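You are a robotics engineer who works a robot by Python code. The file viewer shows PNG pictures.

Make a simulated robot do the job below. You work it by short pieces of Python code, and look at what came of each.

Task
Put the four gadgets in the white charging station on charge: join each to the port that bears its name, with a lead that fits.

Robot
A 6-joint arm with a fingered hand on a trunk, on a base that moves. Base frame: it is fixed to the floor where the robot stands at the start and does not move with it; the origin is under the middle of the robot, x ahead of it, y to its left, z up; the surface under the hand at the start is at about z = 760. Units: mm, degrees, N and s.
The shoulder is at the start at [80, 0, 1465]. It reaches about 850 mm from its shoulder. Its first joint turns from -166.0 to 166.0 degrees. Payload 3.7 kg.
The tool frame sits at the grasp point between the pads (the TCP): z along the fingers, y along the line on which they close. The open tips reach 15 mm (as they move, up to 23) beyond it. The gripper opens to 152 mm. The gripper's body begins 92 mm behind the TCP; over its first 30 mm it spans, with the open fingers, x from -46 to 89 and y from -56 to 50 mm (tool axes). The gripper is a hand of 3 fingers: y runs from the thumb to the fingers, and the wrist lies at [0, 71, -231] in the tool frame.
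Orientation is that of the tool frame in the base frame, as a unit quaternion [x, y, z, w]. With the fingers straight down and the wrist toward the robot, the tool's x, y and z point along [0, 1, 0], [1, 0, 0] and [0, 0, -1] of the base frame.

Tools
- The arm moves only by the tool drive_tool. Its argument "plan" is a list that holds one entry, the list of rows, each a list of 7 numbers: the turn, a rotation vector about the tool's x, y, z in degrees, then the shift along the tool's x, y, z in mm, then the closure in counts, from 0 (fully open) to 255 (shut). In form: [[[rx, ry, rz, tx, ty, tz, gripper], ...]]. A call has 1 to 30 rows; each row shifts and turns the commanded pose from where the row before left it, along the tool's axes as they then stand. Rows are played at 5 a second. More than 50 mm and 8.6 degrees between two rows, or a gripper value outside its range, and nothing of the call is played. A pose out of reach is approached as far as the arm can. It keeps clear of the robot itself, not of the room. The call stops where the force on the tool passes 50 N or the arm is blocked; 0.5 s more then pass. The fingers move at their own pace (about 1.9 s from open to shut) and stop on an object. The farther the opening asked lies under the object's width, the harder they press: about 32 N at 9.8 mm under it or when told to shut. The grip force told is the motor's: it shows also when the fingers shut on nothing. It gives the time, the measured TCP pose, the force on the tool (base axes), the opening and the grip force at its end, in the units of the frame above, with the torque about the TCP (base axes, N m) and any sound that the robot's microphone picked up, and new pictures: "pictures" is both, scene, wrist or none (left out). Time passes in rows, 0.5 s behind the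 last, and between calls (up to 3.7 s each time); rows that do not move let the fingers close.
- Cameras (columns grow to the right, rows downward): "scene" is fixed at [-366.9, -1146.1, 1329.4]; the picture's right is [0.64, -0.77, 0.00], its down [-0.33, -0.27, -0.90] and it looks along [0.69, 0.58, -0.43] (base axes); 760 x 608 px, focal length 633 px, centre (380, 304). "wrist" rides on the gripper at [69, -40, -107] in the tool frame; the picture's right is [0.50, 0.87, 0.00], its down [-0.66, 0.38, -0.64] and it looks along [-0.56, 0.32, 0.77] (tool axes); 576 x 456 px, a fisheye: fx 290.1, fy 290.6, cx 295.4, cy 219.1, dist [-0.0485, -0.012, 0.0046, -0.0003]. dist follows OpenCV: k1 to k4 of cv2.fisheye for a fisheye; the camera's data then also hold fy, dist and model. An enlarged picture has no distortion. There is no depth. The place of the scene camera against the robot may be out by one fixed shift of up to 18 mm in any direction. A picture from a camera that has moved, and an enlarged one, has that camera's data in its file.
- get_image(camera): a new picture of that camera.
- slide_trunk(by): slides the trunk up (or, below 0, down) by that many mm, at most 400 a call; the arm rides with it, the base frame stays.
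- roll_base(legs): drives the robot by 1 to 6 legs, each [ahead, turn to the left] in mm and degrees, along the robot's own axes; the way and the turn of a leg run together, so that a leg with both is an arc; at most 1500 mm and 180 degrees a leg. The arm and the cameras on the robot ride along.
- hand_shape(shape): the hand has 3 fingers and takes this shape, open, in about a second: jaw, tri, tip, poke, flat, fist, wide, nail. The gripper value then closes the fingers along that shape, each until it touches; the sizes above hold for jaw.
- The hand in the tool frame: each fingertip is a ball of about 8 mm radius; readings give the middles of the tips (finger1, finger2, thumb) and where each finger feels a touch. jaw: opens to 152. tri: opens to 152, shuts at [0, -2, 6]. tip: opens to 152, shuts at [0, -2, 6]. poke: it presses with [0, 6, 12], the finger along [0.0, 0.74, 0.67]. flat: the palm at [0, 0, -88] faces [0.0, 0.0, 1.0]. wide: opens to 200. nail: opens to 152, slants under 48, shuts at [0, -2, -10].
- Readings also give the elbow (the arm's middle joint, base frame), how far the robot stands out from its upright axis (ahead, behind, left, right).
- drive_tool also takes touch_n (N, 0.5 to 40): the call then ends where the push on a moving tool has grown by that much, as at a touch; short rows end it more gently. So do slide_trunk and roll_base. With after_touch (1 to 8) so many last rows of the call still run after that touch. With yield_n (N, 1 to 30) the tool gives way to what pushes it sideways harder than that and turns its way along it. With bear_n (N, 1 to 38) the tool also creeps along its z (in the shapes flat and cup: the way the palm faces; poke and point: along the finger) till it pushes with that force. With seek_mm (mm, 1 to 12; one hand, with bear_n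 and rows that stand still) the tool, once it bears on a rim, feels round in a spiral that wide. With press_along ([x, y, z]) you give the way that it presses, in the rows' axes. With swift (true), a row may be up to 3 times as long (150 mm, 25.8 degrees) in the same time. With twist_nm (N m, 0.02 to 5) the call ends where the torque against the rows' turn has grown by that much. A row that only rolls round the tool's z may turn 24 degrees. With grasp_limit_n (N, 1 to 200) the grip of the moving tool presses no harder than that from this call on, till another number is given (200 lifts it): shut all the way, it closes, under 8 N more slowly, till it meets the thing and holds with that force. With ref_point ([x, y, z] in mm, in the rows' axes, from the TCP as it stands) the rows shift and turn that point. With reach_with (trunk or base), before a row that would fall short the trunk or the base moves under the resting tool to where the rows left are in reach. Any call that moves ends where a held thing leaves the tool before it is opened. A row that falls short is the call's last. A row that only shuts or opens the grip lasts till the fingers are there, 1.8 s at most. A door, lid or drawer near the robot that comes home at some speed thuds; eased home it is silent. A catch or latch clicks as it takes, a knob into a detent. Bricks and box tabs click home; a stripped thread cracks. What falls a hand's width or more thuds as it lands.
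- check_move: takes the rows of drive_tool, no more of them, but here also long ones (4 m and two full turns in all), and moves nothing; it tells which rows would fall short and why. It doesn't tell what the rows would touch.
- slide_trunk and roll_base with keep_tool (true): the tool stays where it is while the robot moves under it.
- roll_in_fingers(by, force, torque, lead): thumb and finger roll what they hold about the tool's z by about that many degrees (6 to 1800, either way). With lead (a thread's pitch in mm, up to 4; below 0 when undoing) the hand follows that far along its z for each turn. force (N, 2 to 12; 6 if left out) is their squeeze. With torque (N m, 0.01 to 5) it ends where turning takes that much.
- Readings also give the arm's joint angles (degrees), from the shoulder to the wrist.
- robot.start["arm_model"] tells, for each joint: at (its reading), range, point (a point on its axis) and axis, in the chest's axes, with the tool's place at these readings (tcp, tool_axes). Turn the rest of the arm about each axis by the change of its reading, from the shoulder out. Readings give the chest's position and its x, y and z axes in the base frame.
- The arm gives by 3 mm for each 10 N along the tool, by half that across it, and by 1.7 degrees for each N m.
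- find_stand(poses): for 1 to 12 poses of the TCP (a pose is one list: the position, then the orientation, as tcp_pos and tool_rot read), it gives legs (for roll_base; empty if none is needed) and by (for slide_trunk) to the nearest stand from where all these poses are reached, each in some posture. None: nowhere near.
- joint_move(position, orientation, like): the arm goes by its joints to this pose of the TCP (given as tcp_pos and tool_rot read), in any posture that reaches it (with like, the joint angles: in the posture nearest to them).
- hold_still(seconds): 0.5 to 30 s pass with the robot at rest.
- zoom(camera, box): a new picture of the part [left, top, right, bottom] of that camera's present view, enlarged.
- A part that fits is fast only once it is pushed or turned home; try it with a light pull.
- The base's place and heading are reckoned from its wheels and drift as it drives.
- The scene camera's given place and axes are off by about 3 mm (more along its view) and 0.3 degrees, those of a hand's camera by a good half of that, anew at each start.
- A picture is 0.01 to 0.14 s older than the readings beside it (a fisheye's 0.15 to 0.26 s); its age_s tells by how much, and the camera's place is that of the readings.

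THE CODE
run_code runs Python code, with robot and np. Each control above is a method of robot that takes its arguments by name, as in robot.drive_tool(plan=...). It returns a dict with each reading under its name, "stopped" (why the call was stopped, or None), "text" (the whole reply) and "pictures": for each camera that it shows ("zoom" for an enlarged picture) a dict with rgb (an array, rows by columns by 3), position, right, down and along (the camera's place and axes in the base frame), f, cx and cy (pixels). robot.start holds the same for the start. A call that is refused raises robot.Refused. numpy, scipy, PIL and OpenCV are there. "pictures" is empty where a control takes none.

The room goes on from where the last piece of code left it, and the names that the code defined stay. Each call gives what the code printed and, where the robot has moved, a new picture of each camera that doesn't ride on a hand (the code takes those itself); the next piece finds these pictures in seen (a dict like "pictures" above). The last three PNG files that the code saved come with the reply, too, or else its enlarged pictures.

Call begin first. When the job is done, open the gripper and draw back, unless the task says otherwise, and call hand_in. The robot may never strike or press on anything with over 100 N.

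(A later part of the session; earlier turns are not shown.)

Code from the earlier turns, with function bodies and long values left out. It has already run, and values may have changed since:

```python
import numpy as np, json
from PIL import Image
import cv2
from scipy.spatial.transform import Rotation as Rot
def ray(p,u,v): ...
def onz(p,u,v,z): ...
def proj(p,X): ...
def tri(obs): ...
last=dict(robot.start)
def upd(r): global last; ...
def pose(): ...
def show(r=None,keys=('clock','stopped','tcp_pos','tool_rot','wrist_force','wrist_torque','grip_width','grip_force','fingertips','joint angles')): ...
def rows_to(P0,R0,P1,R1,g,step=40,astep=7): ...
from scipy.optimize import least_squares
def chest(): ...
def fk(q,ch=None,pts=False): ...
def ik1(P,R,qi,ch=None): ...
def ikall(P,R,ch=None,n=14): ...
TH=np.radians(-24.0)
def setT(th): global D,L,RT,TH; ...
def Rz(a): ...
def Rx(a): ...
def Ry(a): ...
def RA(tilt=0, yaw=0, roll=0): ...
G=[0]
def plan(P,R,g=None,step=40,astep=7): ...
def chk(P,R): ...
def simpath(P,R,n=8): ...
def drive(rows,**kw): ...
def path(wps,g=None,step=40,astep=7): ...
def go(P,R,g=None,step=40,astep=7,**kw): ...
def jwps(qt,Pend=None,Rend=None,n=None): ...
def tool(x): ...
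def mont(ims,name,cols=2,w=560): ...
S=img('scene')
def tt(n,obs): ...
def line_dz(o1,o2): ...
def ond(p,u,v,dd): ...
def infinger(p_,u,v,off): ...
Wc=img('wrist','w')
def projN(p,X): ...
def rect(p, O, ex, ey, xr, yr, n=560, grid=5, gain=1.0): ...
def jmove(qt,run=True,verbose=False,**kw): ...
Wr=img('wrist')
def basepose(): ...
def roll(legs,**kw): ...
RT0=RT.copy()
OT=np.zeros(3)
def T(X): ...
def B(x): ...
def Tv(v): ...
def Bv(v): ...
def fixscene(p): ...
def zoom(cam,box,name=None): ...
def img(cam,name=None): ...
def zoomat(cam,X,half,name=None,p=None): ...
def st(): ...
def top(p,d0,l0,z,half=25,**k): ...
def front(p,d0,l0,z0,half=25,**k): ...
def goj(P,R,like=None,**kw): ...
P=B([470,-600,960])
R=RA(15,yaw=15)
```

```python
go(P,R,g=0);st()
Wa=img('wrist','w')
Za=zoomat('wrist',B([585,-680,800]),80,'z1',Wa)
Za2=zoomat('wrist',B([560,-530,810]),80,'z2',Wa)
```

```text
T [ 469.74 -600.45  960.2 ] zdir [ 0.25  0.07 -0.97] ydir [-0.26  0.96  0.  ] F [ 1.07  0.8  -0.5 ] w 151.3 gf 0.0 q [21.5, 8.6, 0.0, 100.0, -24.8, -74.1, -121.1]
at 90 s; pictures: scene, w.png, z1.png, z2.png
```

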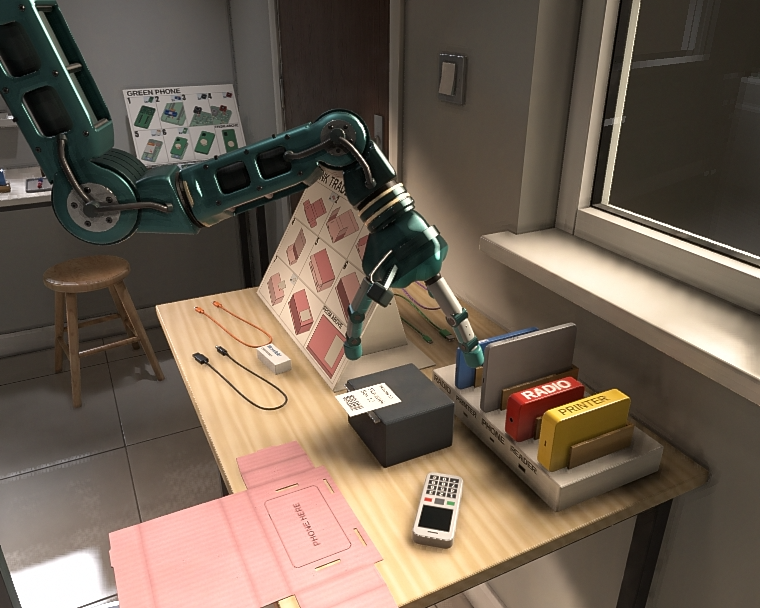

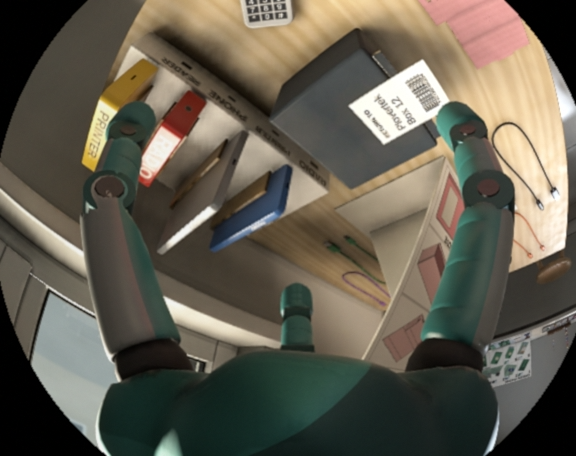

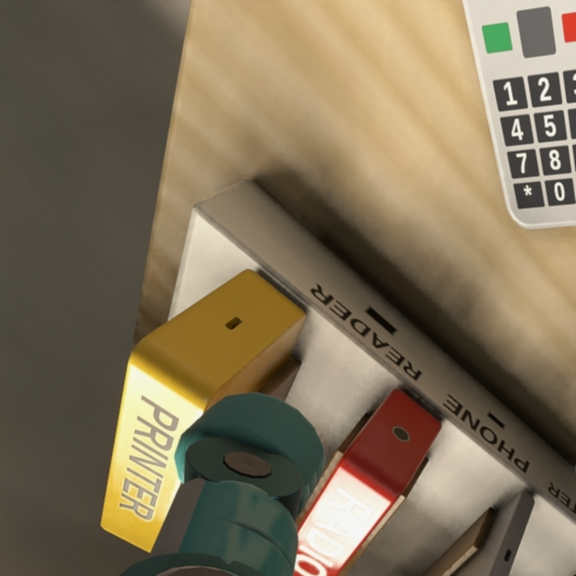

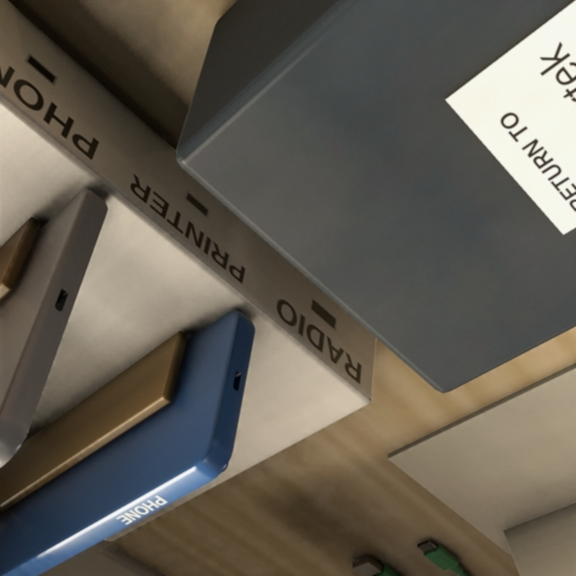

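```python
def toT(p):
    # picture with pose in present table frame + tool pose, for later use
    P,R=pose();return dict(p=p,P=P,R=R)
CAL=[]
def grab():
    W=img('wrist');out=[]
    for X in ([440,-532,834],[450,-700,772],[590,-650,790],[590,-520,790]):
        c=proj(W,B(X))
        if 30<c[0]<546 and 10<c[1]<340: out.append(zoomat('wrist',B(X),70,None,W))
    P,R=pose();CAL.append(dict(W=W,Z=out,P=P,R=R));return W
Ws=[grab()]
for pos,R_ in [([470,-680,940],RA(15,yaw=35)),([420,-640,930],RA(35,yaw=10)),([400,-600,930],RA(25,yaw=-20)),([440,-560,950],RA(0,yaw=-10)),([380,-560,920],RA(10,yaw=20))]:
    r=go(B(pos),R_);robot.hold_still(seconds=0.5);upd(robot.hold_still(seconds=0.5));st();Ws.append(grab())
mont(Ws,'m',cols=3,w=500)
```

```text
T [ 470.59 -681.29  939.8 ] zdir [ 0.21  0.15 -0.97] ydir [-0.57  0.82 -0.  ] F [ 0.51 -0.65 -0.5 ] w 151.3 gf 0.1 q [37.4, 15.2, 0.0, 86.3, -1.0, -59.3, -155.7]
T [ 419.67 -639.93  930.2 ] zdir [ 0.56  0.1  -0.82] ydir [-0.17  0.98 -0.  ] F [-0.73 -0.33  0.1 ] w 151.3 gf 0.1 q [39.8, -5.6, 0.0, 102.8, -6.9, -46.5, -123.8]
T [ 399.85 -600.59  929.7 ] zdir [ 0.4  -0.15 -0.9 ] ydir [ 0.34  0.94 -0.  ] F [ 0.39 -0.38  0.6 ] w 151.3 gf 0.0 q [16.6, -4.6, 0.0, 105.9, -42.2, -81.9, -78.1]
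T [ 439.93 -558.34  950.5 ] zdir [-0.01  0.   -1.  ] ydir [0.17 0.98 0.  ] F [-0.57  0.29 -0.1 ] w 151.3 gf 0.0 q [10.2, 15.7, 0.0, 89.7, -41.0, -102.2, -99.9]
T [ 379.91 -560.97  919.9 ] zdir [ 0.17  0.05 -0.98] ydir [-0.34  0.94 -0.01] F [-0.53  0.2   0.5 ] w 151.3 gf 0.0 q [18.8, -6.4, 0.0, 109.4, -26.9, -71.3, -122.8]
at 102 s; pictures: scene, m.png
```

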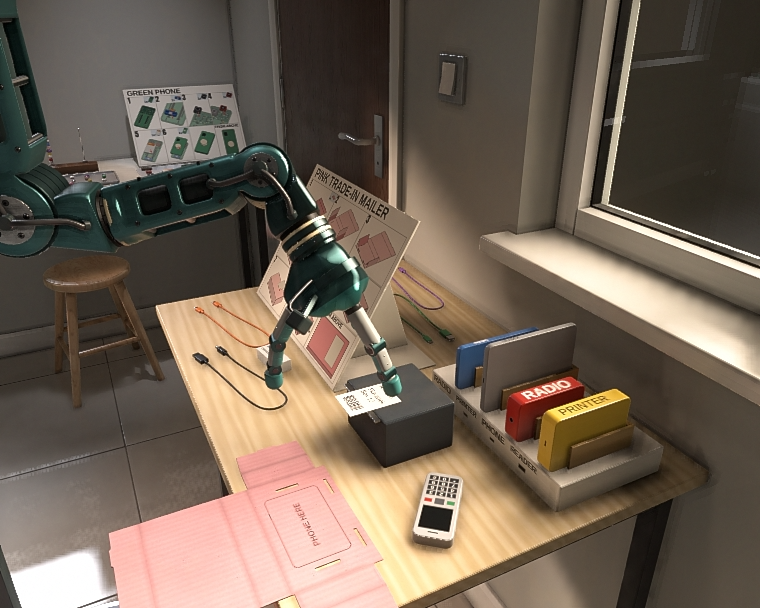

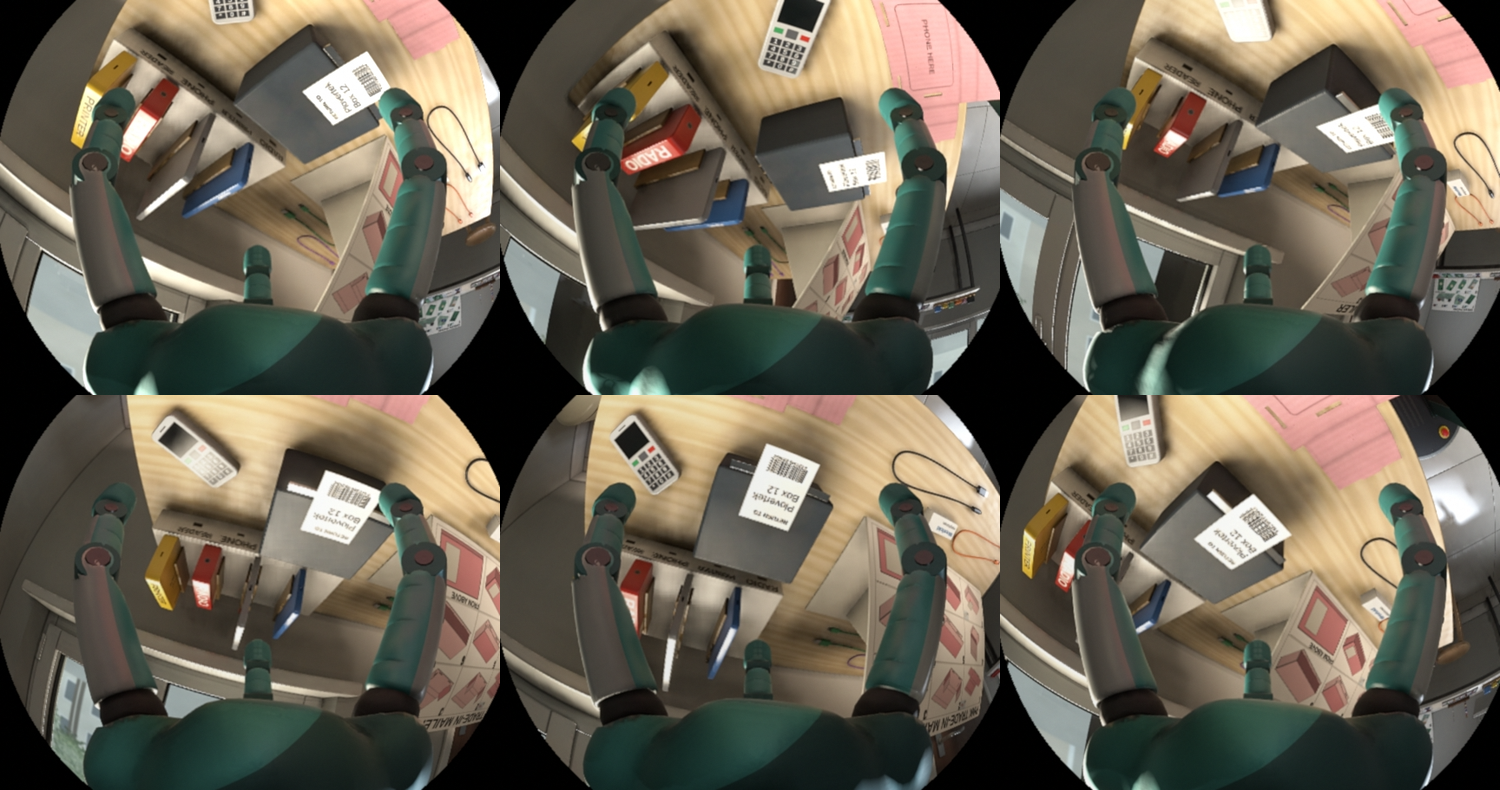

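```python
def rectraw(p,O,ex,ey,xr,yr,s):
    n=int((xr[1]-xr[0])*s);h=int((yr[1]-yr[0])*s)
    xs=xr[0]+(np.arange(n)+.5)/s;ys=yr[1]-(np.arange(h)+.5)/s
    X=np.array(O)[None,None]+xs[None,:,None]*np.array(ex)+ys[:,None,None]*np.array(ey)
    uv=projN(p,X).astype(np.float32)
    im=cv2.remap(p['rgb'],uv[...,0]-.5,uv[...,1]-.5,cv2.INTER_CUBIC)
    f=lambda u,v:np.array(O)+(xr[0]+(u+.5)/s)*np.array(ex)+(yr[1]-(v+.5)/s)*np.array(ey)
    return im,f
UP=np.array([0,0,1.])
sift=cv2.SIFT_create(contrastThreshold=0.02)
def feats(p,pl,s=5):
    im,f=rectraw(p,*pl,s);g=cv2.cvtColor(im,cv2.COLOR_RGB2GRAY)
    m=cv2.erode((im.sum(2)>0).astype(np.uint8),np.ones((15,15),np.uint8))
    g=cv2.createCLAHE(2.0,(4,4)).apply(g)
    k,d=sift.detectAndCompute(g,m)
    if d is None: return np.zeros((0,3)),np.zeros((0,128),np.float32)
    return np.array([f(*x.pt) for x in k]),d
def match(fa,fb,maxd=15,tol=1.0):
    if len(fa[0])<3 or len(fb[0])<3: return []
    ms=cv2.BFMatcher().knnMatch(fa[1],fb[1],k=2)
    pr=[(m.queryIdx,m.trainIdx) for m,n in ms if m.distance<.8*n.distance and np.linalg.norm(fa[0][m.queryIdx]-fb[0][m.trainIdx])<maxd]
    if len(pr)<4: return []
    dv=np.array([fa[0][i]-fb[0][j] for i,j in pr]);c=(np.linalg.norm(dv[:,None]-dv[None],axis=2)<tol).sum(1)
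    k=np.linalg.norm(dv-dv[c.argmax()],axis=1)<tol
    return [p_ for p_,kk in zip(pr,k) if kk] if k.sum()>=4 else []
PL={'label':(B([0,0,834]),D,L,(390,490),(-575,-490)),'phone':(B([0,0,774]),D,L,(380,510),(-760,-640)),'front':(B([590,0,0]),-L,UP,(440,770),(758,802))}
CEN={'label':B([440,-532,834]),'phone':B([450,-700,772]),'front':B([590,-600,790])}
pairs=[]
for name,pl in PL.items():
    F=[(vi,z,feats(z,pl)) for vi,c in enumerate(CAL) for z in c['Z']]
    cnt=0
    for a in range(len(F)):
        for b in range(a+1,len(F)):
            if F[a][0]==F[b][0]: continue
            m=match(F[a][2],F[b][2],tol=1.2)
            for i,j in m[::max(1,len(m)//10)]:
                oa,ob=F[a][1]['position'],F[b][1]['position']
                da=F[a][2][0][i]-oa;db=F[b][2][0][j]-ob
                pairs.append((name,F[a][0],F[b][0],oa,da/np.linalg.norm(da),ob,db/np.linalg.norm(db)));cnt+=1
    print(name,cnt)
def solvecal(pairs,CAL,sp=0.4,sr=0.08):
    n=len(CAL);ia=np.array([p_[1] for p_ in pairs]);ib=np.array([p_[2] for p_ in pairs])
    oa,da,ob,db=[np.array([p_[k] for p_ in pairs]) for k in (3,4,5,6)]
    Rs=np.array([c['R'] for c in CAL])
    def rays(x):
        dt=Rs@x[:3]+x[6:6+3*n].reshape(n,3);dr=np.radians(Rs@x[3:6]+x[6+3*n:].reshape(n,3))
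        return oa+dt[ia],Rot.from_rotvec(dr[ia]).apply(da),ob+dt[ib],Rot.from_rotvec(dr[ib]).apply(db)
    def res(x):
        a,u,b,v=rays(x);c=np.cross(u,v);c/=np.linalg.norm(c,axis=1)[:,None]
        return np.r_[((a-b)*c).sum(1)/0.3,x[:3]/2,x[3:6]/.2,x[6:6+3*n]/sp,x[6+3*n:]/sr]
    s=least_squares(res,np.zeros(6+6*n),loss='soft_l1')
    a,u,b,v=rays(s.x);w=a-b;uv=(u*v).sum(1);t=(uv*(v*w).sum(1)-(u*w).sum(1))/(1-uv**2)
    print('rms0',np.std(res(s.x*0)[:len(pairs)])*.3,'rms',np.std(s.fun[:len(pairs)])*.3,'ext',s.x[:6],'sd',np.sqrt(np.diag(np.linalg.inv(s.jac.T@s.jac)))[:6]);print(s.x[6:].reshape(2,n,3))
    return s.x,a+t[:,None]*u
x,X=solvecal(pairs,CAL)
XT=np.array([T(v) for v in X]);nm=np.array([p_[0] for p_ in pairs])
for n_ in PL: print(n_,np.median(XT[nm==n_],0),XT[nm==n_].std(0))
k=nm=='front';print(np.polyfit(XT[k,1]+600,XT[k,0],1))
```

```text
label 369
phone 134
front 327
rms0 1.8312074871803399 rms 0.30581923970023595 ext [ 2.41 -2.67 -3.95 -0.19 -0.04 -0.05] sd [1.09 0.98 1.55 0.11 0.12 0.15]
[[[ 0.28 -0.5   0.02]
  [-0.29  0.12  0.35]
  [-0.13  1.09 -0.54]
  [ 0.1   0.13  0.51]
  [-0.37  0.06 -0.14]
  [ 0.45 -0.83 -0.16]]

 [[ 0.02 -0.05 -0.05]
  [-0.   -0.01  0.01]
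  [ 0.08  0.07  0.04]
  [-0.05 -0.04  0.05]
  [-0.01  0.03  0.05]
  [-0.02  0.01 -0.05]]]
label [ 438.61 -545.35  836.83] [19.98 11.87  0.22]
phone [ 462.59 -679.59  776.27] [16.44 17.98  0.62]
front [ 570.08 -620.81  793.33] [ 3.31 55.79  5.67]
[ -0.   570.34]
at 102 s; pictures: none, as the robot has not moved
```

```python
for c in CAL: print(c['R'].T@(c['W']['position']-c['P']), c['R'].T@c['W']['along'])
EXT=x[:6].copy()
def fixwrist(p,R=None,ext=None):
    ext=EXT if ext is None else ext
    if R is None: R=pose()[1]
    p=dict(p);p['position']=np.array(p['position'])+R@ext[:3];M=Rot.from_rotvec(np.radians(R@ext[3:6])).as_matrix()
    for k in('right','down','along'): p[k]=M@np.array(p[k])
    return p
def wide(p,d0,l0,l1,z0,z1,n=1400,**k): return rect(p,B([d0,0,0]),-L,UP,(-l0,-l1),(z0,z1),n=n,grid=10,**k)
print([len(c['Z']) for c in CAL])
ims_=[wide(fixwrist(CAL[i]['Z'][j],CAL[i]['R']),570.3,-450,-790,750,860,gain=1.4) for i,j in [(0,-1),(0,-2),(2,-2),(3,-2)]]
mont(ims_,'m',cols=1,w=1400)
```

```text
[  70.66  -39.96 -107.3 ] [-0.56  0.32  0.76]
[  68.83  -39.26 -107.45] [-0.56  0.32  0.77]
[  68.08  -41.17 -108.52] [-0.56  0.32  0.76]
[  69.47  -40.87 -107.61] [-0.56  0.32  0.77]
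[  69.27  -41.24 -107.21] [-0.56  0.32  0.76]
[  70.26  -39.17 -107.72] [-0.56  0.32  0.77]
[3, 4, 3, 4, 4, 4]
at 102 s; pictures: m.png
```

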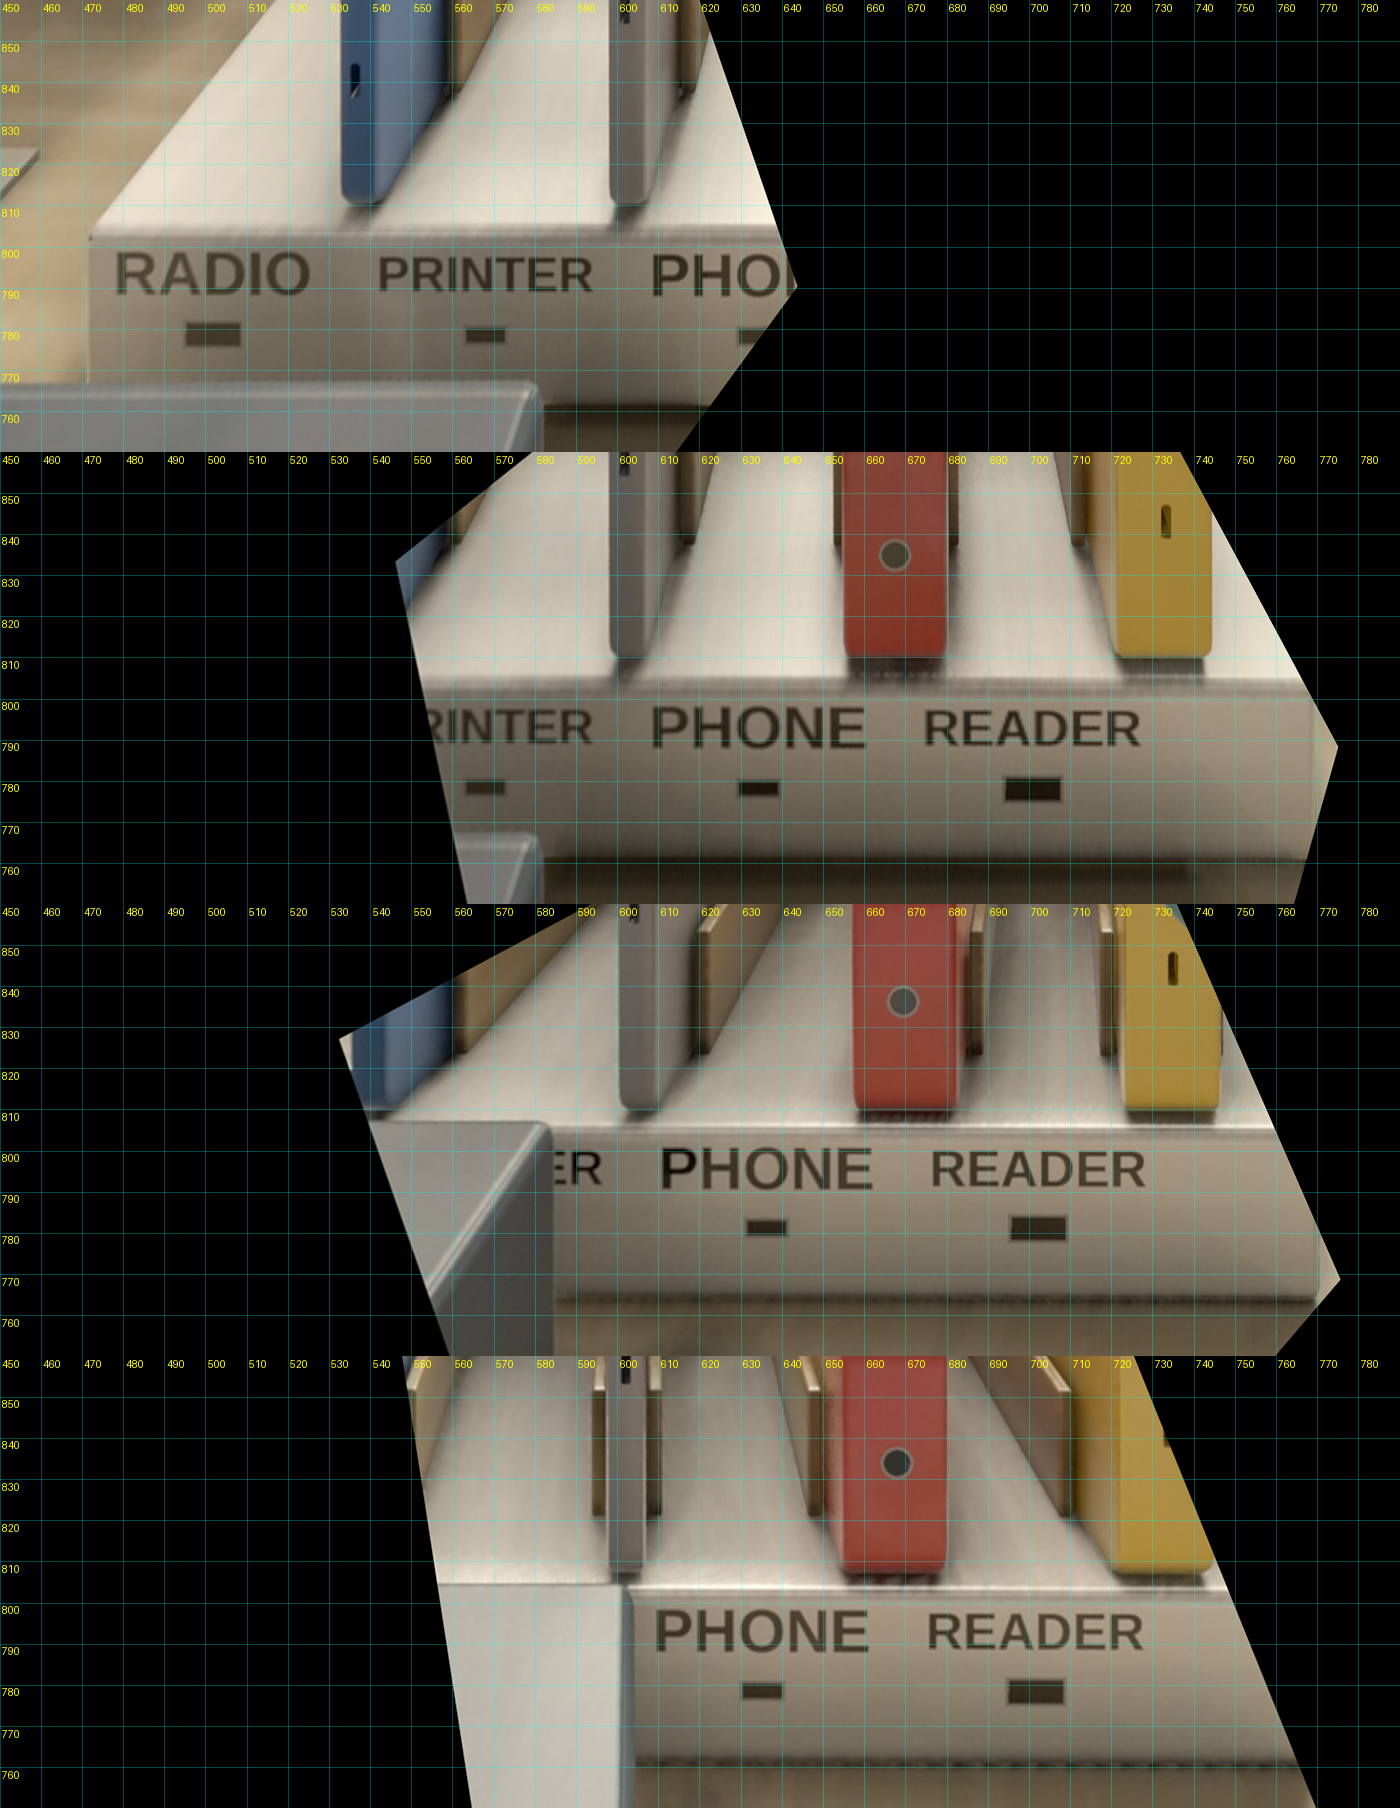

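```python
OT=RT@np.array([-20.,-14,0])
ZT=761.0
BOX={'station':([590,-755,ZT],[767,-455,803]),'gPHONE':([592,-526,803],[745,-516,878]),'gREADER':([592,-592,803],[760,-582,913]),
'gRADIO':([592,-667,803],[710,-641,868]),'gPRINTER':([592,-732,803],[725,-708,880]),
'div1':([618,-532,803],[745,-510,835]),'div2':([618,-598,803],[760,-576,835]),
'disp':([435,-590,ZT],[546,-472,835]),'label':([400,-558,833],[480,-505,837]),'bar':([424,-579,828],[436,-484,834]),
'phone':([392,-738,ZT],[508,-655,777]),'ear':([378,-290,ZT],[412,-228,782]),'sill':([755,-1500,905],[900,-300,948]),'wall':([818,-1500,0],[900,110,2500]),
'table':([238,-792,730],[821,80,ZT]),'mailer':([88,-800,ZT-5],[366,-478,ZT+2]),'foot':([446,-385,ZT],[641,46,ZT+3]),'switch':([805,-145,1150],[825,-60,1245]),
'gusset':([470,-345,ZT],[630,10,800]),'gusset2':([500,-345,800],[620,10,860]),'gusset3':([530,-345,860],[605,10,930])}
sa=np.array([446,ZT]);sb_=np.array([596,1028]);su=(sb_-sa)/np.linalg.norm(sb_-sa);sn=np.array([su[1],-su[0]]);sl=np.linalg.norm(sb_-sa)
def boxd(X,lo,hi):
    q=np.maximum(np.array(lo)-X,X-np.array(hi));return np.linalg.norm(np.maximum(q,0),axis=1)+np.minimum(q.max(1),0)
FD=np.array([[.866,.5],[-.866,.5],[0,-1]])
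def finger2d(rho):
    # (rho,z) of tip, distal joint, middle joint, base
    s=np.clip((rho-16.3)/(84-16.3),-.2,1)
    return np.array([[rho,6],[32+s*(76-32),-12-s*4],[49+s*(64-49),-44-s*5],[40,-92]])
def handsph(rho):
    rho=np.broadcast_to(rho,3);S_=[];N=[]
    for k in range(3):
        f=finger2d(rho[k])
        for seg,(r0,r1) in enumerate([(8.5,11),(11,12),(12,12)]):
            for s in np.linspace(0,1,4):
                a=f[seg]*(1-s)+f[seg+1]*s;S_.append([*(FD[k]*a[0]),a[1],r0+(r1-r0)*s]);N.append('f%d.%d.%.1f'%(k+1,seg,s))
    for a in range(0,360,30):
        for z_,r_ in((-106,36),(-128,33)):
            S_.append([r_*np.cos(np.radians(a)),r_*np.sin(np.radians(a)),z_,18]);N.append('palm')
    S_+=[[74,-43,-112,18],[60,-35,-122,8],[0,15,-160,40],[0,35,-185,36],[0,55,-210,38]];N+=['cam','camarm','neck','neck','neck']
    return np.array(S_),N
def clear(P,R,rho=84,q=None,ch=None,skip=(),top_=4,ret=False):
    S_,N=handsph(rho);X=S_[:,:3]@R.T+P;r=S_[:,3];N=list(N)
    if q is not None:
        _,_,J=fk(q,ch,pts=True)
        for nm_,a,b,r0,r1 in(('upper',J[1],J[2],60,62),('fore',J[2],J[4],55,48)):
            s=np.linspace(0,1,8);X=np.r_[X,a+(b-a)*s[:,None]];r=np.r_[r,r0+(r1-r0)*s];N+=[nm_]*8
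    X=(X-OT)@RT;out=[]
    for k,(lo,hi) in BOX.items():
        if k in skip: continue
        dd=boxd(X,lo,hi)-r;i=dd.argmin();out.append((round(float(dd[i]),1),k,N[i]))
    Y=np.c_[(X[:,[0,2]]-sa)@su,X[:,1],(X[:,[0,2]]-sa)@sn];dd=boxd(Y,[0,-380,0],[sl,42,6])-r;i=dd.argmin();out.append((round(float(dd[i]),1),'sign',N[i]))
    out.sort();return out[:top_]
def at(xt,R,local): return B(xt)-R@np.array(local,float)
R=RA(0,roll=20);P=at([490,-612,808],R,[0,-84,6]);q,e=ik1(P,R,last['joint angles']);print(T(P),q,e,clear(P,R,84,q))
P1=P+[0,0,80]
def chkpath(wps,rho=84,n=6,skip=()):
    P0,R0=pose();q=np.array(last['joint angles']);worst=None;emax=0
    for P,R in wps:
        rv=Rot.from_matrix(R0.T@R).as_rotvec()
        for i in range(1,n+1):
            Pi,Ri=P0+(P-P0)*i/n,R0@Rot.from_rotvec(rv*i/n).as_matrix()
            q,e=ik1(Pi,Ri,q);c=clear(Pi,Ri,rho,q,skip=skip)[0];emax=max(emax,e)
            if worst is None or c<worst[0]: worst=(c,T(Pi))
        P0,R0=P,R
    print('worst',worst,'ikerr',round(emax,1),'q',q);return worst[0][0],emax
chkpath([(P1,R),(P,R)])
```

```text
[ 490.   -535.12  842.37] [  19.55   24.43    0.     54.31  -19.76  -73.02 -104.06] 1.149425163259087e-13 [(9.6, 'label', 'f1.0.0.0'), (9.9, 'bar', 'f1.0.0.0'), (11.0, 'disp', 'f3.0.1.0'), (26.8, 'gPHONE', 'f2.0.0.7')]
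worst ((9.6, 'label', 'f1.0.0.0'), array([ 490.  , -535.12,  842.37])) ikerr 0.0 q [  19.55   24.43    0.     54.31  -19.76  -73.02 -104.06]
at 102 s; pictures: none, as the robot has not moved
```

```python
R=RA(0,roll=24);P=at([490,-614,810],R,[0,-84,6]);P1=P+[0,0,80]
S0=zoom('scene',[320,350,480,480])
go(P1,R);go(P,R,step=15,touch_n=5);st()
W=img('wrist','w');zoom('scene',[320,310,520,470],'z1');
```

```text
T [ 490.19 -537.32  847.5 ] zdir [-0.    0.41 -0.91] ydir [-0.    0.91  0.41] F [0.5  0.11 0.3 ] w 151.3 gf 0.1 q [21.9, 25.6, 0.0, 53.5, -15.5, -73.8, -107.8]
at 107 s; pictures: scene, w.png, z1.png
```

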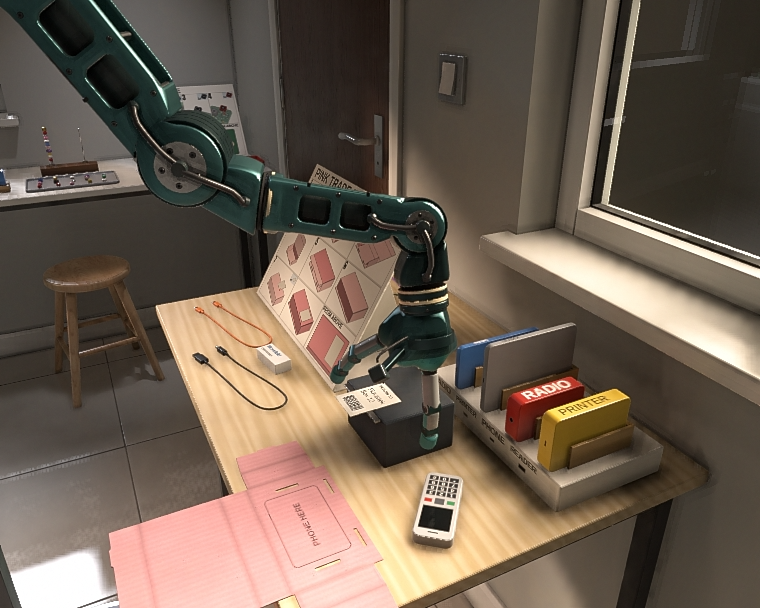

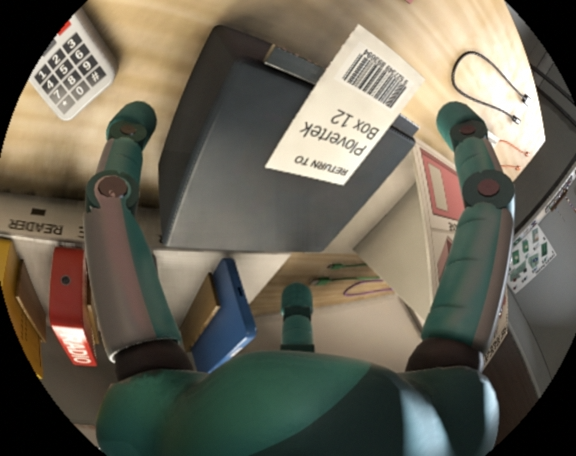

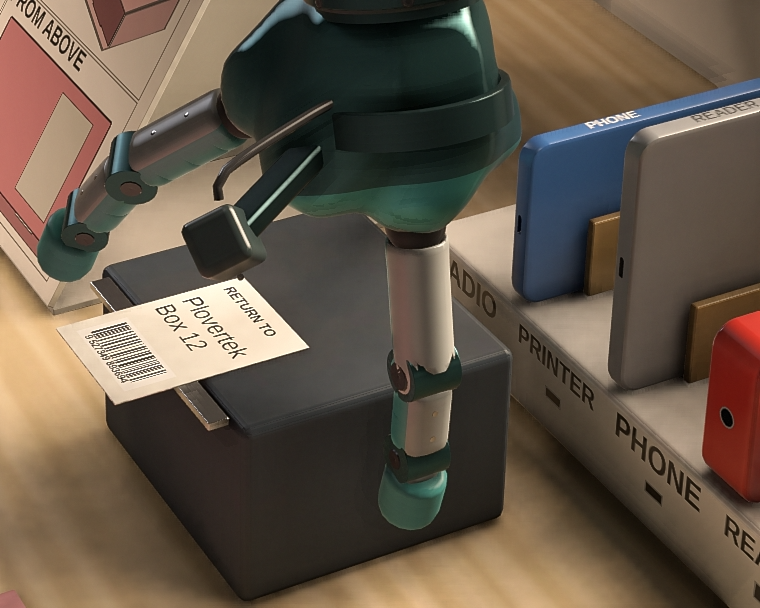

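```python
def shift(v,step=5,g=None,**kw):
    P,R=pose();v=Bv(v);n=max(1,int(np.ceil(np.linalg.norm(v)/step)));t=R.T@v/n
    if g is not None: G[0]=g
    return drive([[0,0,0,*t.tolist(),G[0]]]*n,**kw)
r=shift([0,24,0],step=1.5,touch_n=8);st();print(r['text'])
S1=zoom('scene',[320,350,480,480])
mont([S0,S1],'m')
```

```text
T [ 490.39 -515.89  849.  ] zdir [ 0.    0.41 -0.91] ydir [-0.    0.91  0.41] F [-0.1  -5.19 -0.6 ] w 151.2 gf 0.1 q [19.0, 23.4, 0.0, 57.2, -15.8, -75.9, -105.3]
clock: 111.0
tcp_pos: [214.2, -675.4, 849.0]
tool_rot: [0.202, 0.957, 0.203, 0.044]
wrist_force: [-2.2, -4.7, -0.6]
wrist_torque: [-0.12, 0.12, -0.03]
grip_width: 151.2
grip_force: 0.1
shape: tip
fingertips: [[73.5, 41.9, 6.1], [-73.2, 42.2, 5.9], [-0.3, -88.7, 4.4]]
touch: [-, -, [-0.1, -82.5, 6.7]]
joint angles: [19.0, 23.4, 0.0, 57.2, -15.8, -75.9, -105.3]
elbow: [15.1, -529.7, 1166.1]
joints allow a turn about the tool's z of: [40.0, -50.0]
trunk travel left (down, up): [-825.0, 15.0]
robot x, y, heading: [-184.2, -386.8, -23.5]
stands out: [563.0, 268.0, 304.0, 304.0]
chest position: [-181.3, -385.3, 1465.1]
chest axes: [[0.9178, -0.3971, -0.0001], [0.3971, 0.9178, 0.0009], [-0.0003, -0.0009, 1.0]]
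at 111 s; pictures: scene, m.png
```

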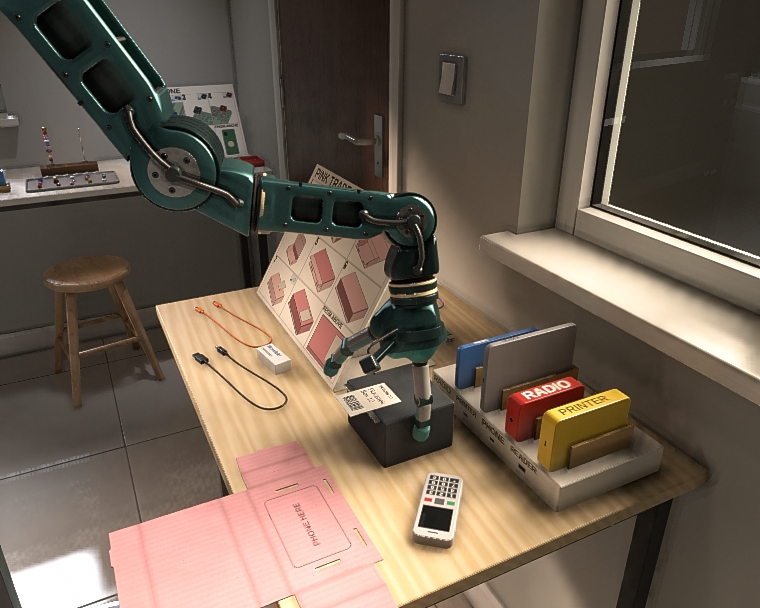

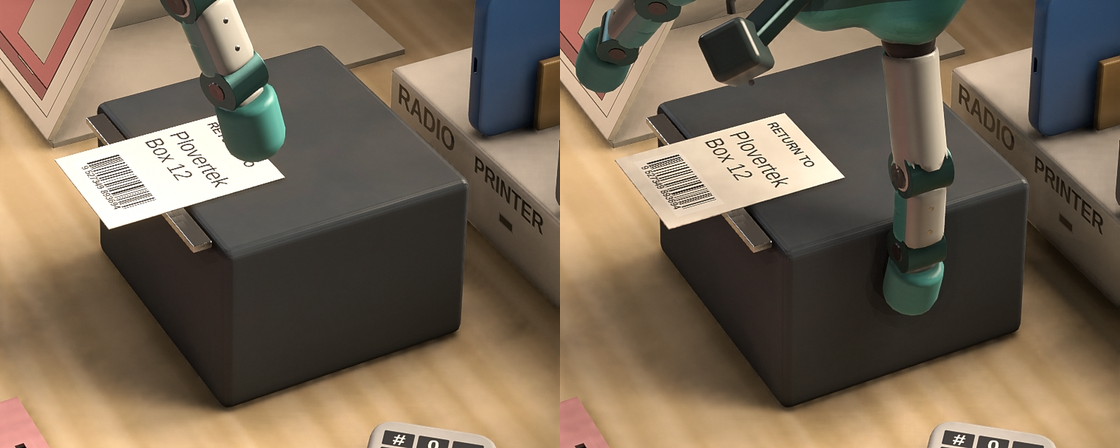

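```python
def offs(A,Bp,box):
    a=cv2.cvtColor(A['rgb'],cv2.COLOR_RGB2GRAY)[box[1]:box[3],box[0]:box[2]].astype(np.float32);b=cv2.cvtColor(Bp['rgb'],cv2.COLOR_RGB2GRAY)[box[1]:box[3],box[0]:box[2]].astype(np.float32)
    return np.array(cv2.phaseCorrelate(a,b,cv2.createHanningWindow(a.shape[::-1],cv2.CV_32F))[0])
for k in range(4):
    r=shift([0,3.5,0],step=1);r=upd(robot.hold_still(seconds=0.5))
    S1=zoom('scene',[320,350,480,480]);print(T(r['tcp_pos']),Tv(r['wrist_force']),r['fingertips'][2],offs(S0,S1,(90,190,260,320)))
    if np.linalg.norm(r['wrist_force'])>14: break
```

```text
[ 489.87 -517.43  847.1 ] [ -0.37 -12.2   -1.3 ] [0.3, -86.4, 5.3] [-0.14  0.52]
[ 489.42 -512.48  847.  ] [-0.83 -9.45 -1.2 ] [0.2, -84.3, 7.3] [-11.51 -13.84]
[ 489.29 -508.49  848.5 ] [-0.62 -9.91 -0.3 ] [0.4, -86.3, 5.4] [-11.6  -13.88]
[ 488.95 -506.02  848.8 ] [ -1.06 -11.64  -1.5 ] [0.6, -85.0, 5.7] [-19.63 -23.92]
at 118 s; pictures: scene, 175_zoom.png, 178_zoom.png, 181_zoom.png
```

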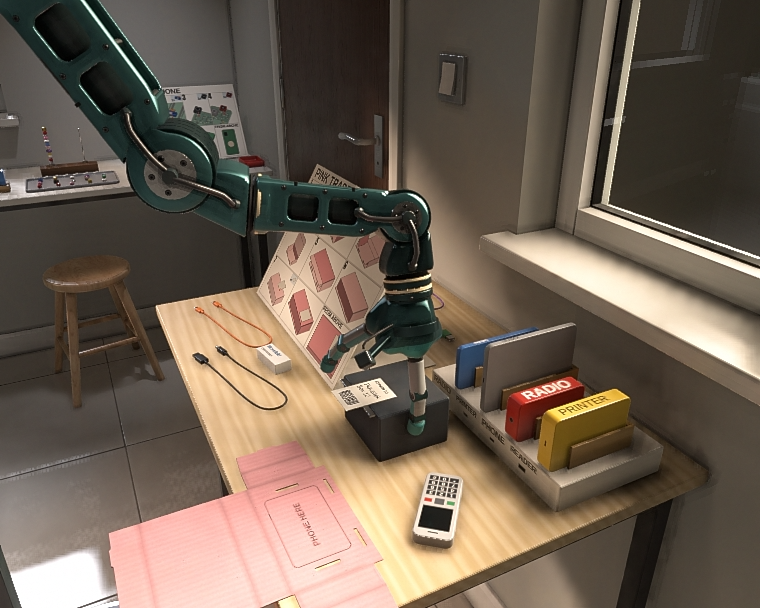

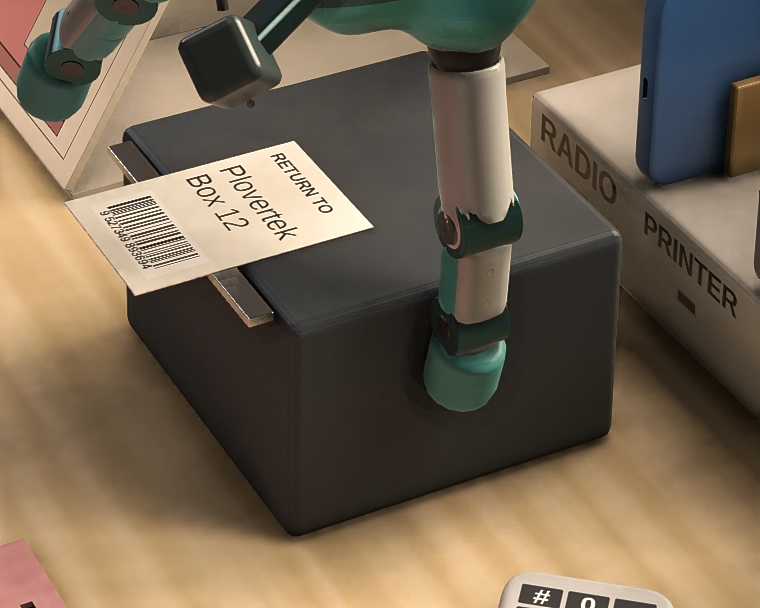

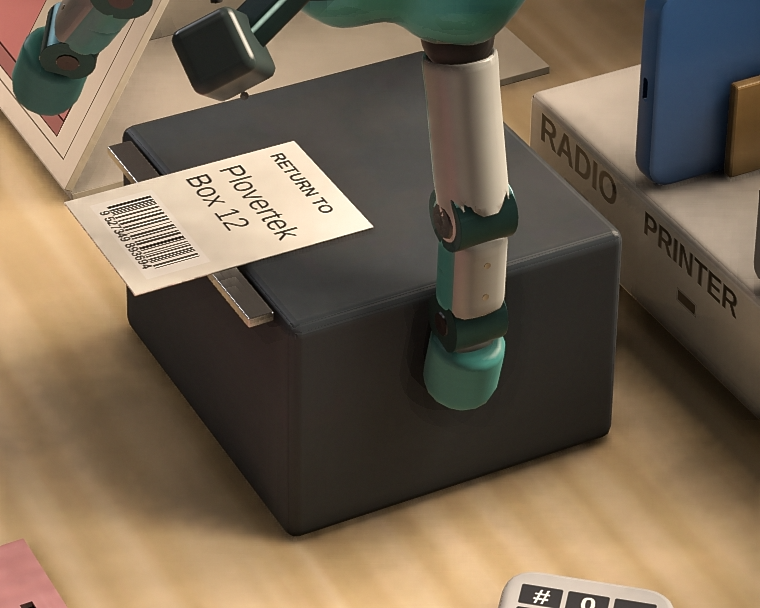

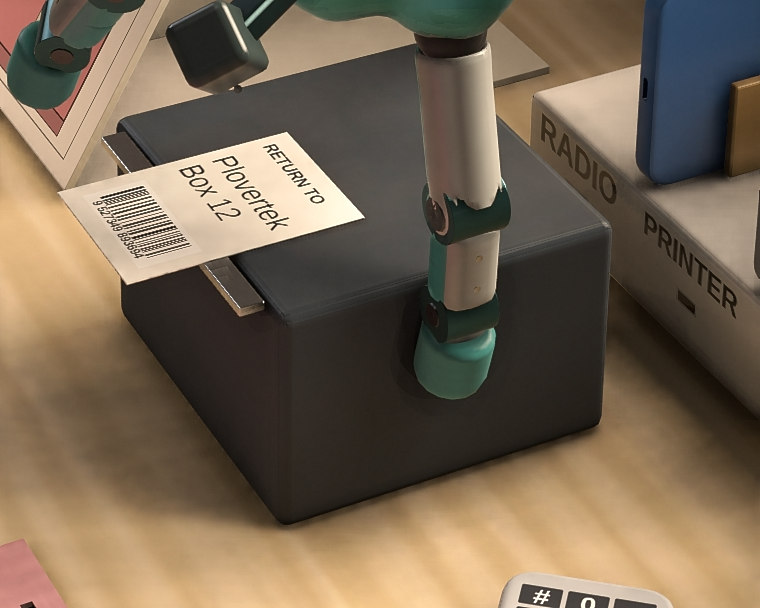

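```python
shift([0,-15,0],step=5);shift([0,0,100],step=25)
BOX['disp']=([434,-578,ZT],[547,-458,835]);BOX['label']=([399,-546,833],[480,-492,837]);BOX['bar']=([423,-567,828],[436,-471,834])
R=RA(0,yaw=30);P=B([320,-432,900]);P2=B([320,-432,795])
chkpath([(P,R),(P2,R)],rho=22)
go(P,R,g=205);go(P2,R,step=20);st()
r=shift([0,0,-30],step=1.5,touch_n=3);r=upd(robot.hold_still(seconds=0.5));print(r['text'])
```

```text
worst ((19.5, 'table', 'f1.0.0.0'), array([ 320., -432.,  795.])) ikerr 0.0 q [-10.94 -13.67   0.    89.25 -41.4  -67.19 -94.66]
T [ 320.41 -431.09  792.3 ] zdir [ 0.  0. -1.] ydir [-0.5   0.86 -0.  ] F [-0.43  0.47 -0.5 ] w 29.6 gf 0.1 q [-11.5, -13.5, 0.0, 88.4, -41.6, -66.9, -93.9]
STOP: stopped in row 14: the force on the tool changed by as much as was asked; the commanded pose now lies on the row's line, as far along as the tool got []
clock: 128.2
tcp_pos: [93.8, -529.6, 774.9]
tool_rot: [-0.054, 0.999, 0.0, 0.001]
wrist_force: [-0.2, 0.0, 0.5]
mean force: [-0.01, 0.01, 0.43]
wrist_torque: [-0.04, -0.02, 0.01]
grip_width: 30.7
grip_force: 0.1
shape: tip
fingertips: [[19.5, 10.9, 5.7], [-20.0, 10.8, 6.8], [-0.5, -23.3, 5.4]]
touch: [-, -, [0.7, -24.9, 14.9]]
joint angles: [-11.3, -12.3, 0.0, 83.5, -42.7, -64.0, -91.2]
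elbow: [-145.9, -411.7, 1121.4]
trunk travel left (down, up): [-825.0, 15.0]
robot x, y, heading: [-184.2, -386.8, -23.5]
stands out: [360.0, 268.0, 304.0, 304.0]
chest position: [-181.5, -384.9, 1464.5]
chest axes: [[0.9179, -0.3968, 0.0], [0.3968, 0.9179, 0.0], [0.0, 0.0, 1.0]]
at 128 s; pictures: scene
```

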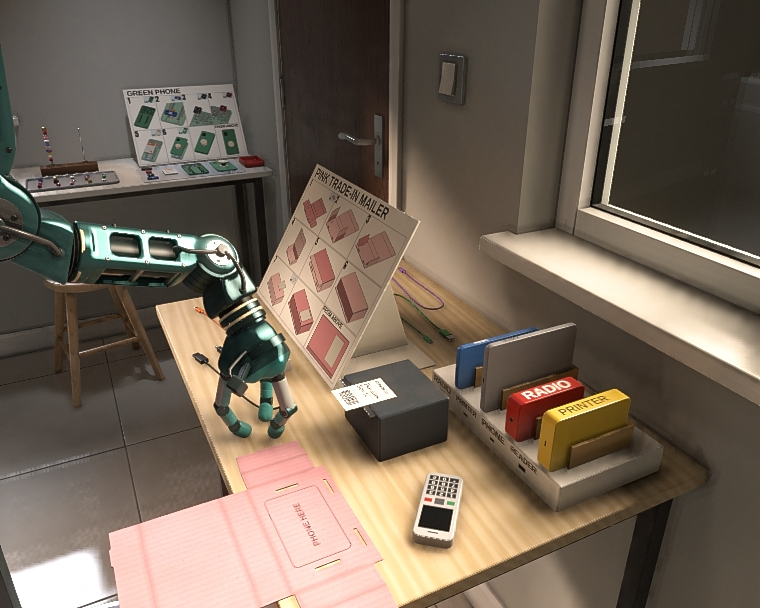

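```python
ZT=760.0
za=zoomat('scene',tool([0,0,0]),40)
shift([0,0,30],step=15)
upd(robot.hand_shape(shape='nail'))
drive([[0,0,0,0,0,0,205]]*3);G[0]=205
shift([0,0,-28],step=7)
r=shift([0,0,-25],step=1.5,touch_n=3);r=upd(robot.hold_still(seconds=0.5));show(r,('tcp_pos','mean force','fingertips','touch','grip_width'))
r=shift([0,0,-1.5],step=.5);r=upd(robot.hold_still(seconds=0.5));show(r,('tcp_pos','mean force','fingertips','touch','grip_width'))
zb=zoomat('scene',tool([0,0,-12]),40)
zc=zoomat('wrist',tool([0,0,-8]),80)
mont([za,zb,zc],'m')
```

```text
STOP: stopped in row 16: the force on the tool changed by as much as was asked; the commanded pose now lies on the row's line, as far along as the tool got []
{'tcp_pos': [94.1, -528.7, 758.6], 'mean force': [-0.19, -0.09, 0.99], 'fingertips': [[19.7, 11.8, -9.9], [-19.8, 10.4, -10.1], [0.8, -23.3, -10.3]], 'touch': [None, [-19.7, 11.1, -2.1], [0.2, -22.9, -1.9]], 'grip_width': 29.4}
{'tcp_pos': [94.2, -529.1, 758.4], 'mean force': [-0.36, -0.31, 2.65], 'fingertips': [[19.7, 11.8, -9.9], [-20.3, 10.9, -10.2], [0.8, -23.3, -10.3]], 'touch': [None, None, [0.0, -21.9, -2.1]], 'grip_width': 30.4}
at 139 s; pictures: scene, m.png
```

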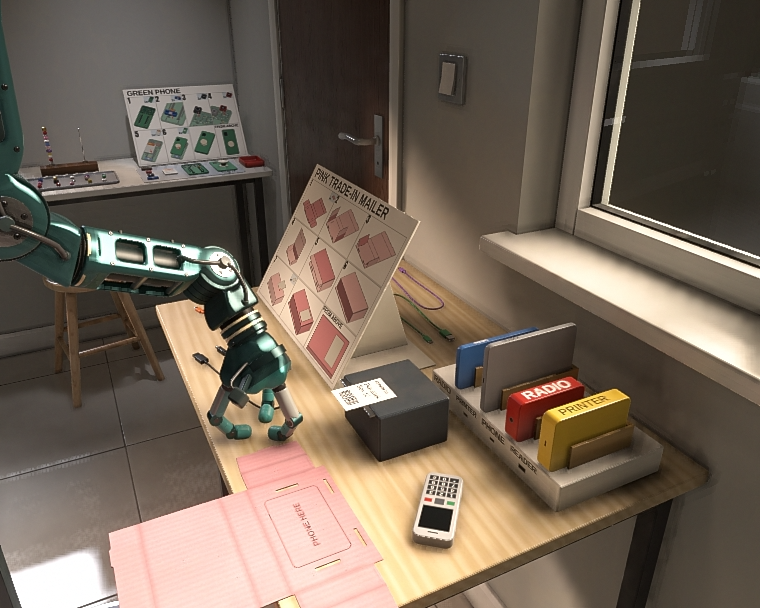

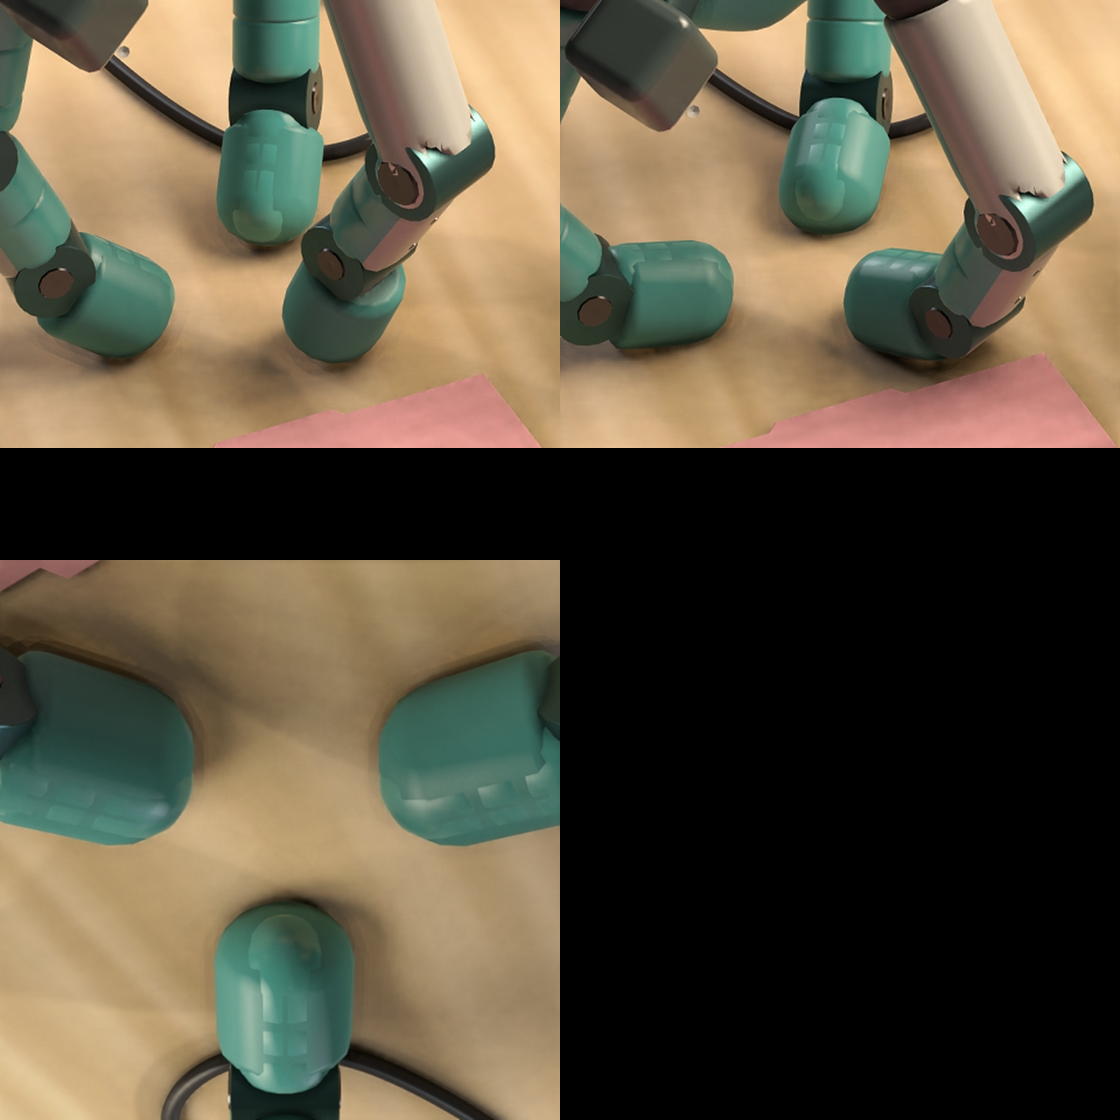

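```python
shift([0,0,120],step=25)
upd(robot.hand_shape(shape='tip'));G[0]=0
BOX['table']=([238,-792,730],[821,80,ZT])
def plugR(yaw,roll=0,pitch=0):
    # plug axes (u,s,v) in base frame; yaw from +d toward +l
    return RT@Rz(yaw)@Ry(-pitch)@Rx(roll)
CDIR={1:np.array([.866,.5,0]),2:np.array([-.866,.5,0]),3:np.array([0,-1.,0])}
def toolInPlug(phi,C):
    f=np.radians(phi);z=np.array([np.sin(f),0,-np.cos(f)]);c=np.array([np.cos(f),0,np.sin(f)])
    A=np.c_[c,np.cross(z,c),z];ct=CDIR[C]/np.linalg.norm(CDIR[C]);Bm=np.c_[ct,np.cross([0,0,1],ct),[0,0,1]]
    return A@Bm.T
def gpose(Xp,Rp,phi,C,rho):
    R=Rp@toolInPlug(phi,C);loc=-.5*rho*CDIR[C]+[0,0,6]
    return Xp-R@loc,R
for C in (1,2,3):
  for phi in (45,):
    P,R=gpose(B([314,-4,ZT+9]),plugR(106),phi,C,17)
    for dz in (0,-150):
        c,Cx=chest();ch=(c+[0,0,dz],Cx)
        for q in ikall(P,R,ch): print(C,phi,dz,q,clear(P,R,17,q,ch))
```

```text
1 45 -150 [ -41.81   24.65    0.     61.69   33.82 -107.98  -13.  ] [(0.5, 'table', 'f3.0.0.0'), (71.4, 'foot', 'f2.1.1.0'), (72.5, 'sign', 'f2.1.1.0'), (77.2, 'gusset3', 'fore')]
2 45 0 [-51.38  17.79   0.    36.01 -16.54 -14.82 -85.64] [(0.5, 'table', 'f3.0.0.0'), (71.4, 'foot', 'f3.1.1.0'), (72.5, 'sign', 'f3.1.1.0'), (78.3, 'ear', 'cam')]
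2 45 0 [-51.39  17.78   0.    36.01 163.45  14.81  94.38] [(0.5, 'table', 'f3.0.0.0'), (71.4, 'foot', 'f3.1.1.0'), (72.5, 'sign', 'f3.1.1.0'), (78.3, 'ear', 'cam')]
2 45 -150 [-51.38   4.93   0.    90.49  -5.04 -55.96 -98.83] [(0.5, 'table', 'f3.0.0.0'), (71.4, 'foot', 'f3.1.1.0'), (72.5, 'sign', 'f3.1.1.0'), (78.3, 'ear', 'cam')]
3 45 -150 [-35.22  11.18   0.    65.55  89.57 -69.58  77.67] [(0.5, 'table', 'f1.0.0.0'), (64.4, 'ear', 'fore'), (71.4, 'foot', 'f1.1.1.0'), (72.5, 'sign', 'f1.1.1.0')]
at 142 s; pictures: scene
```

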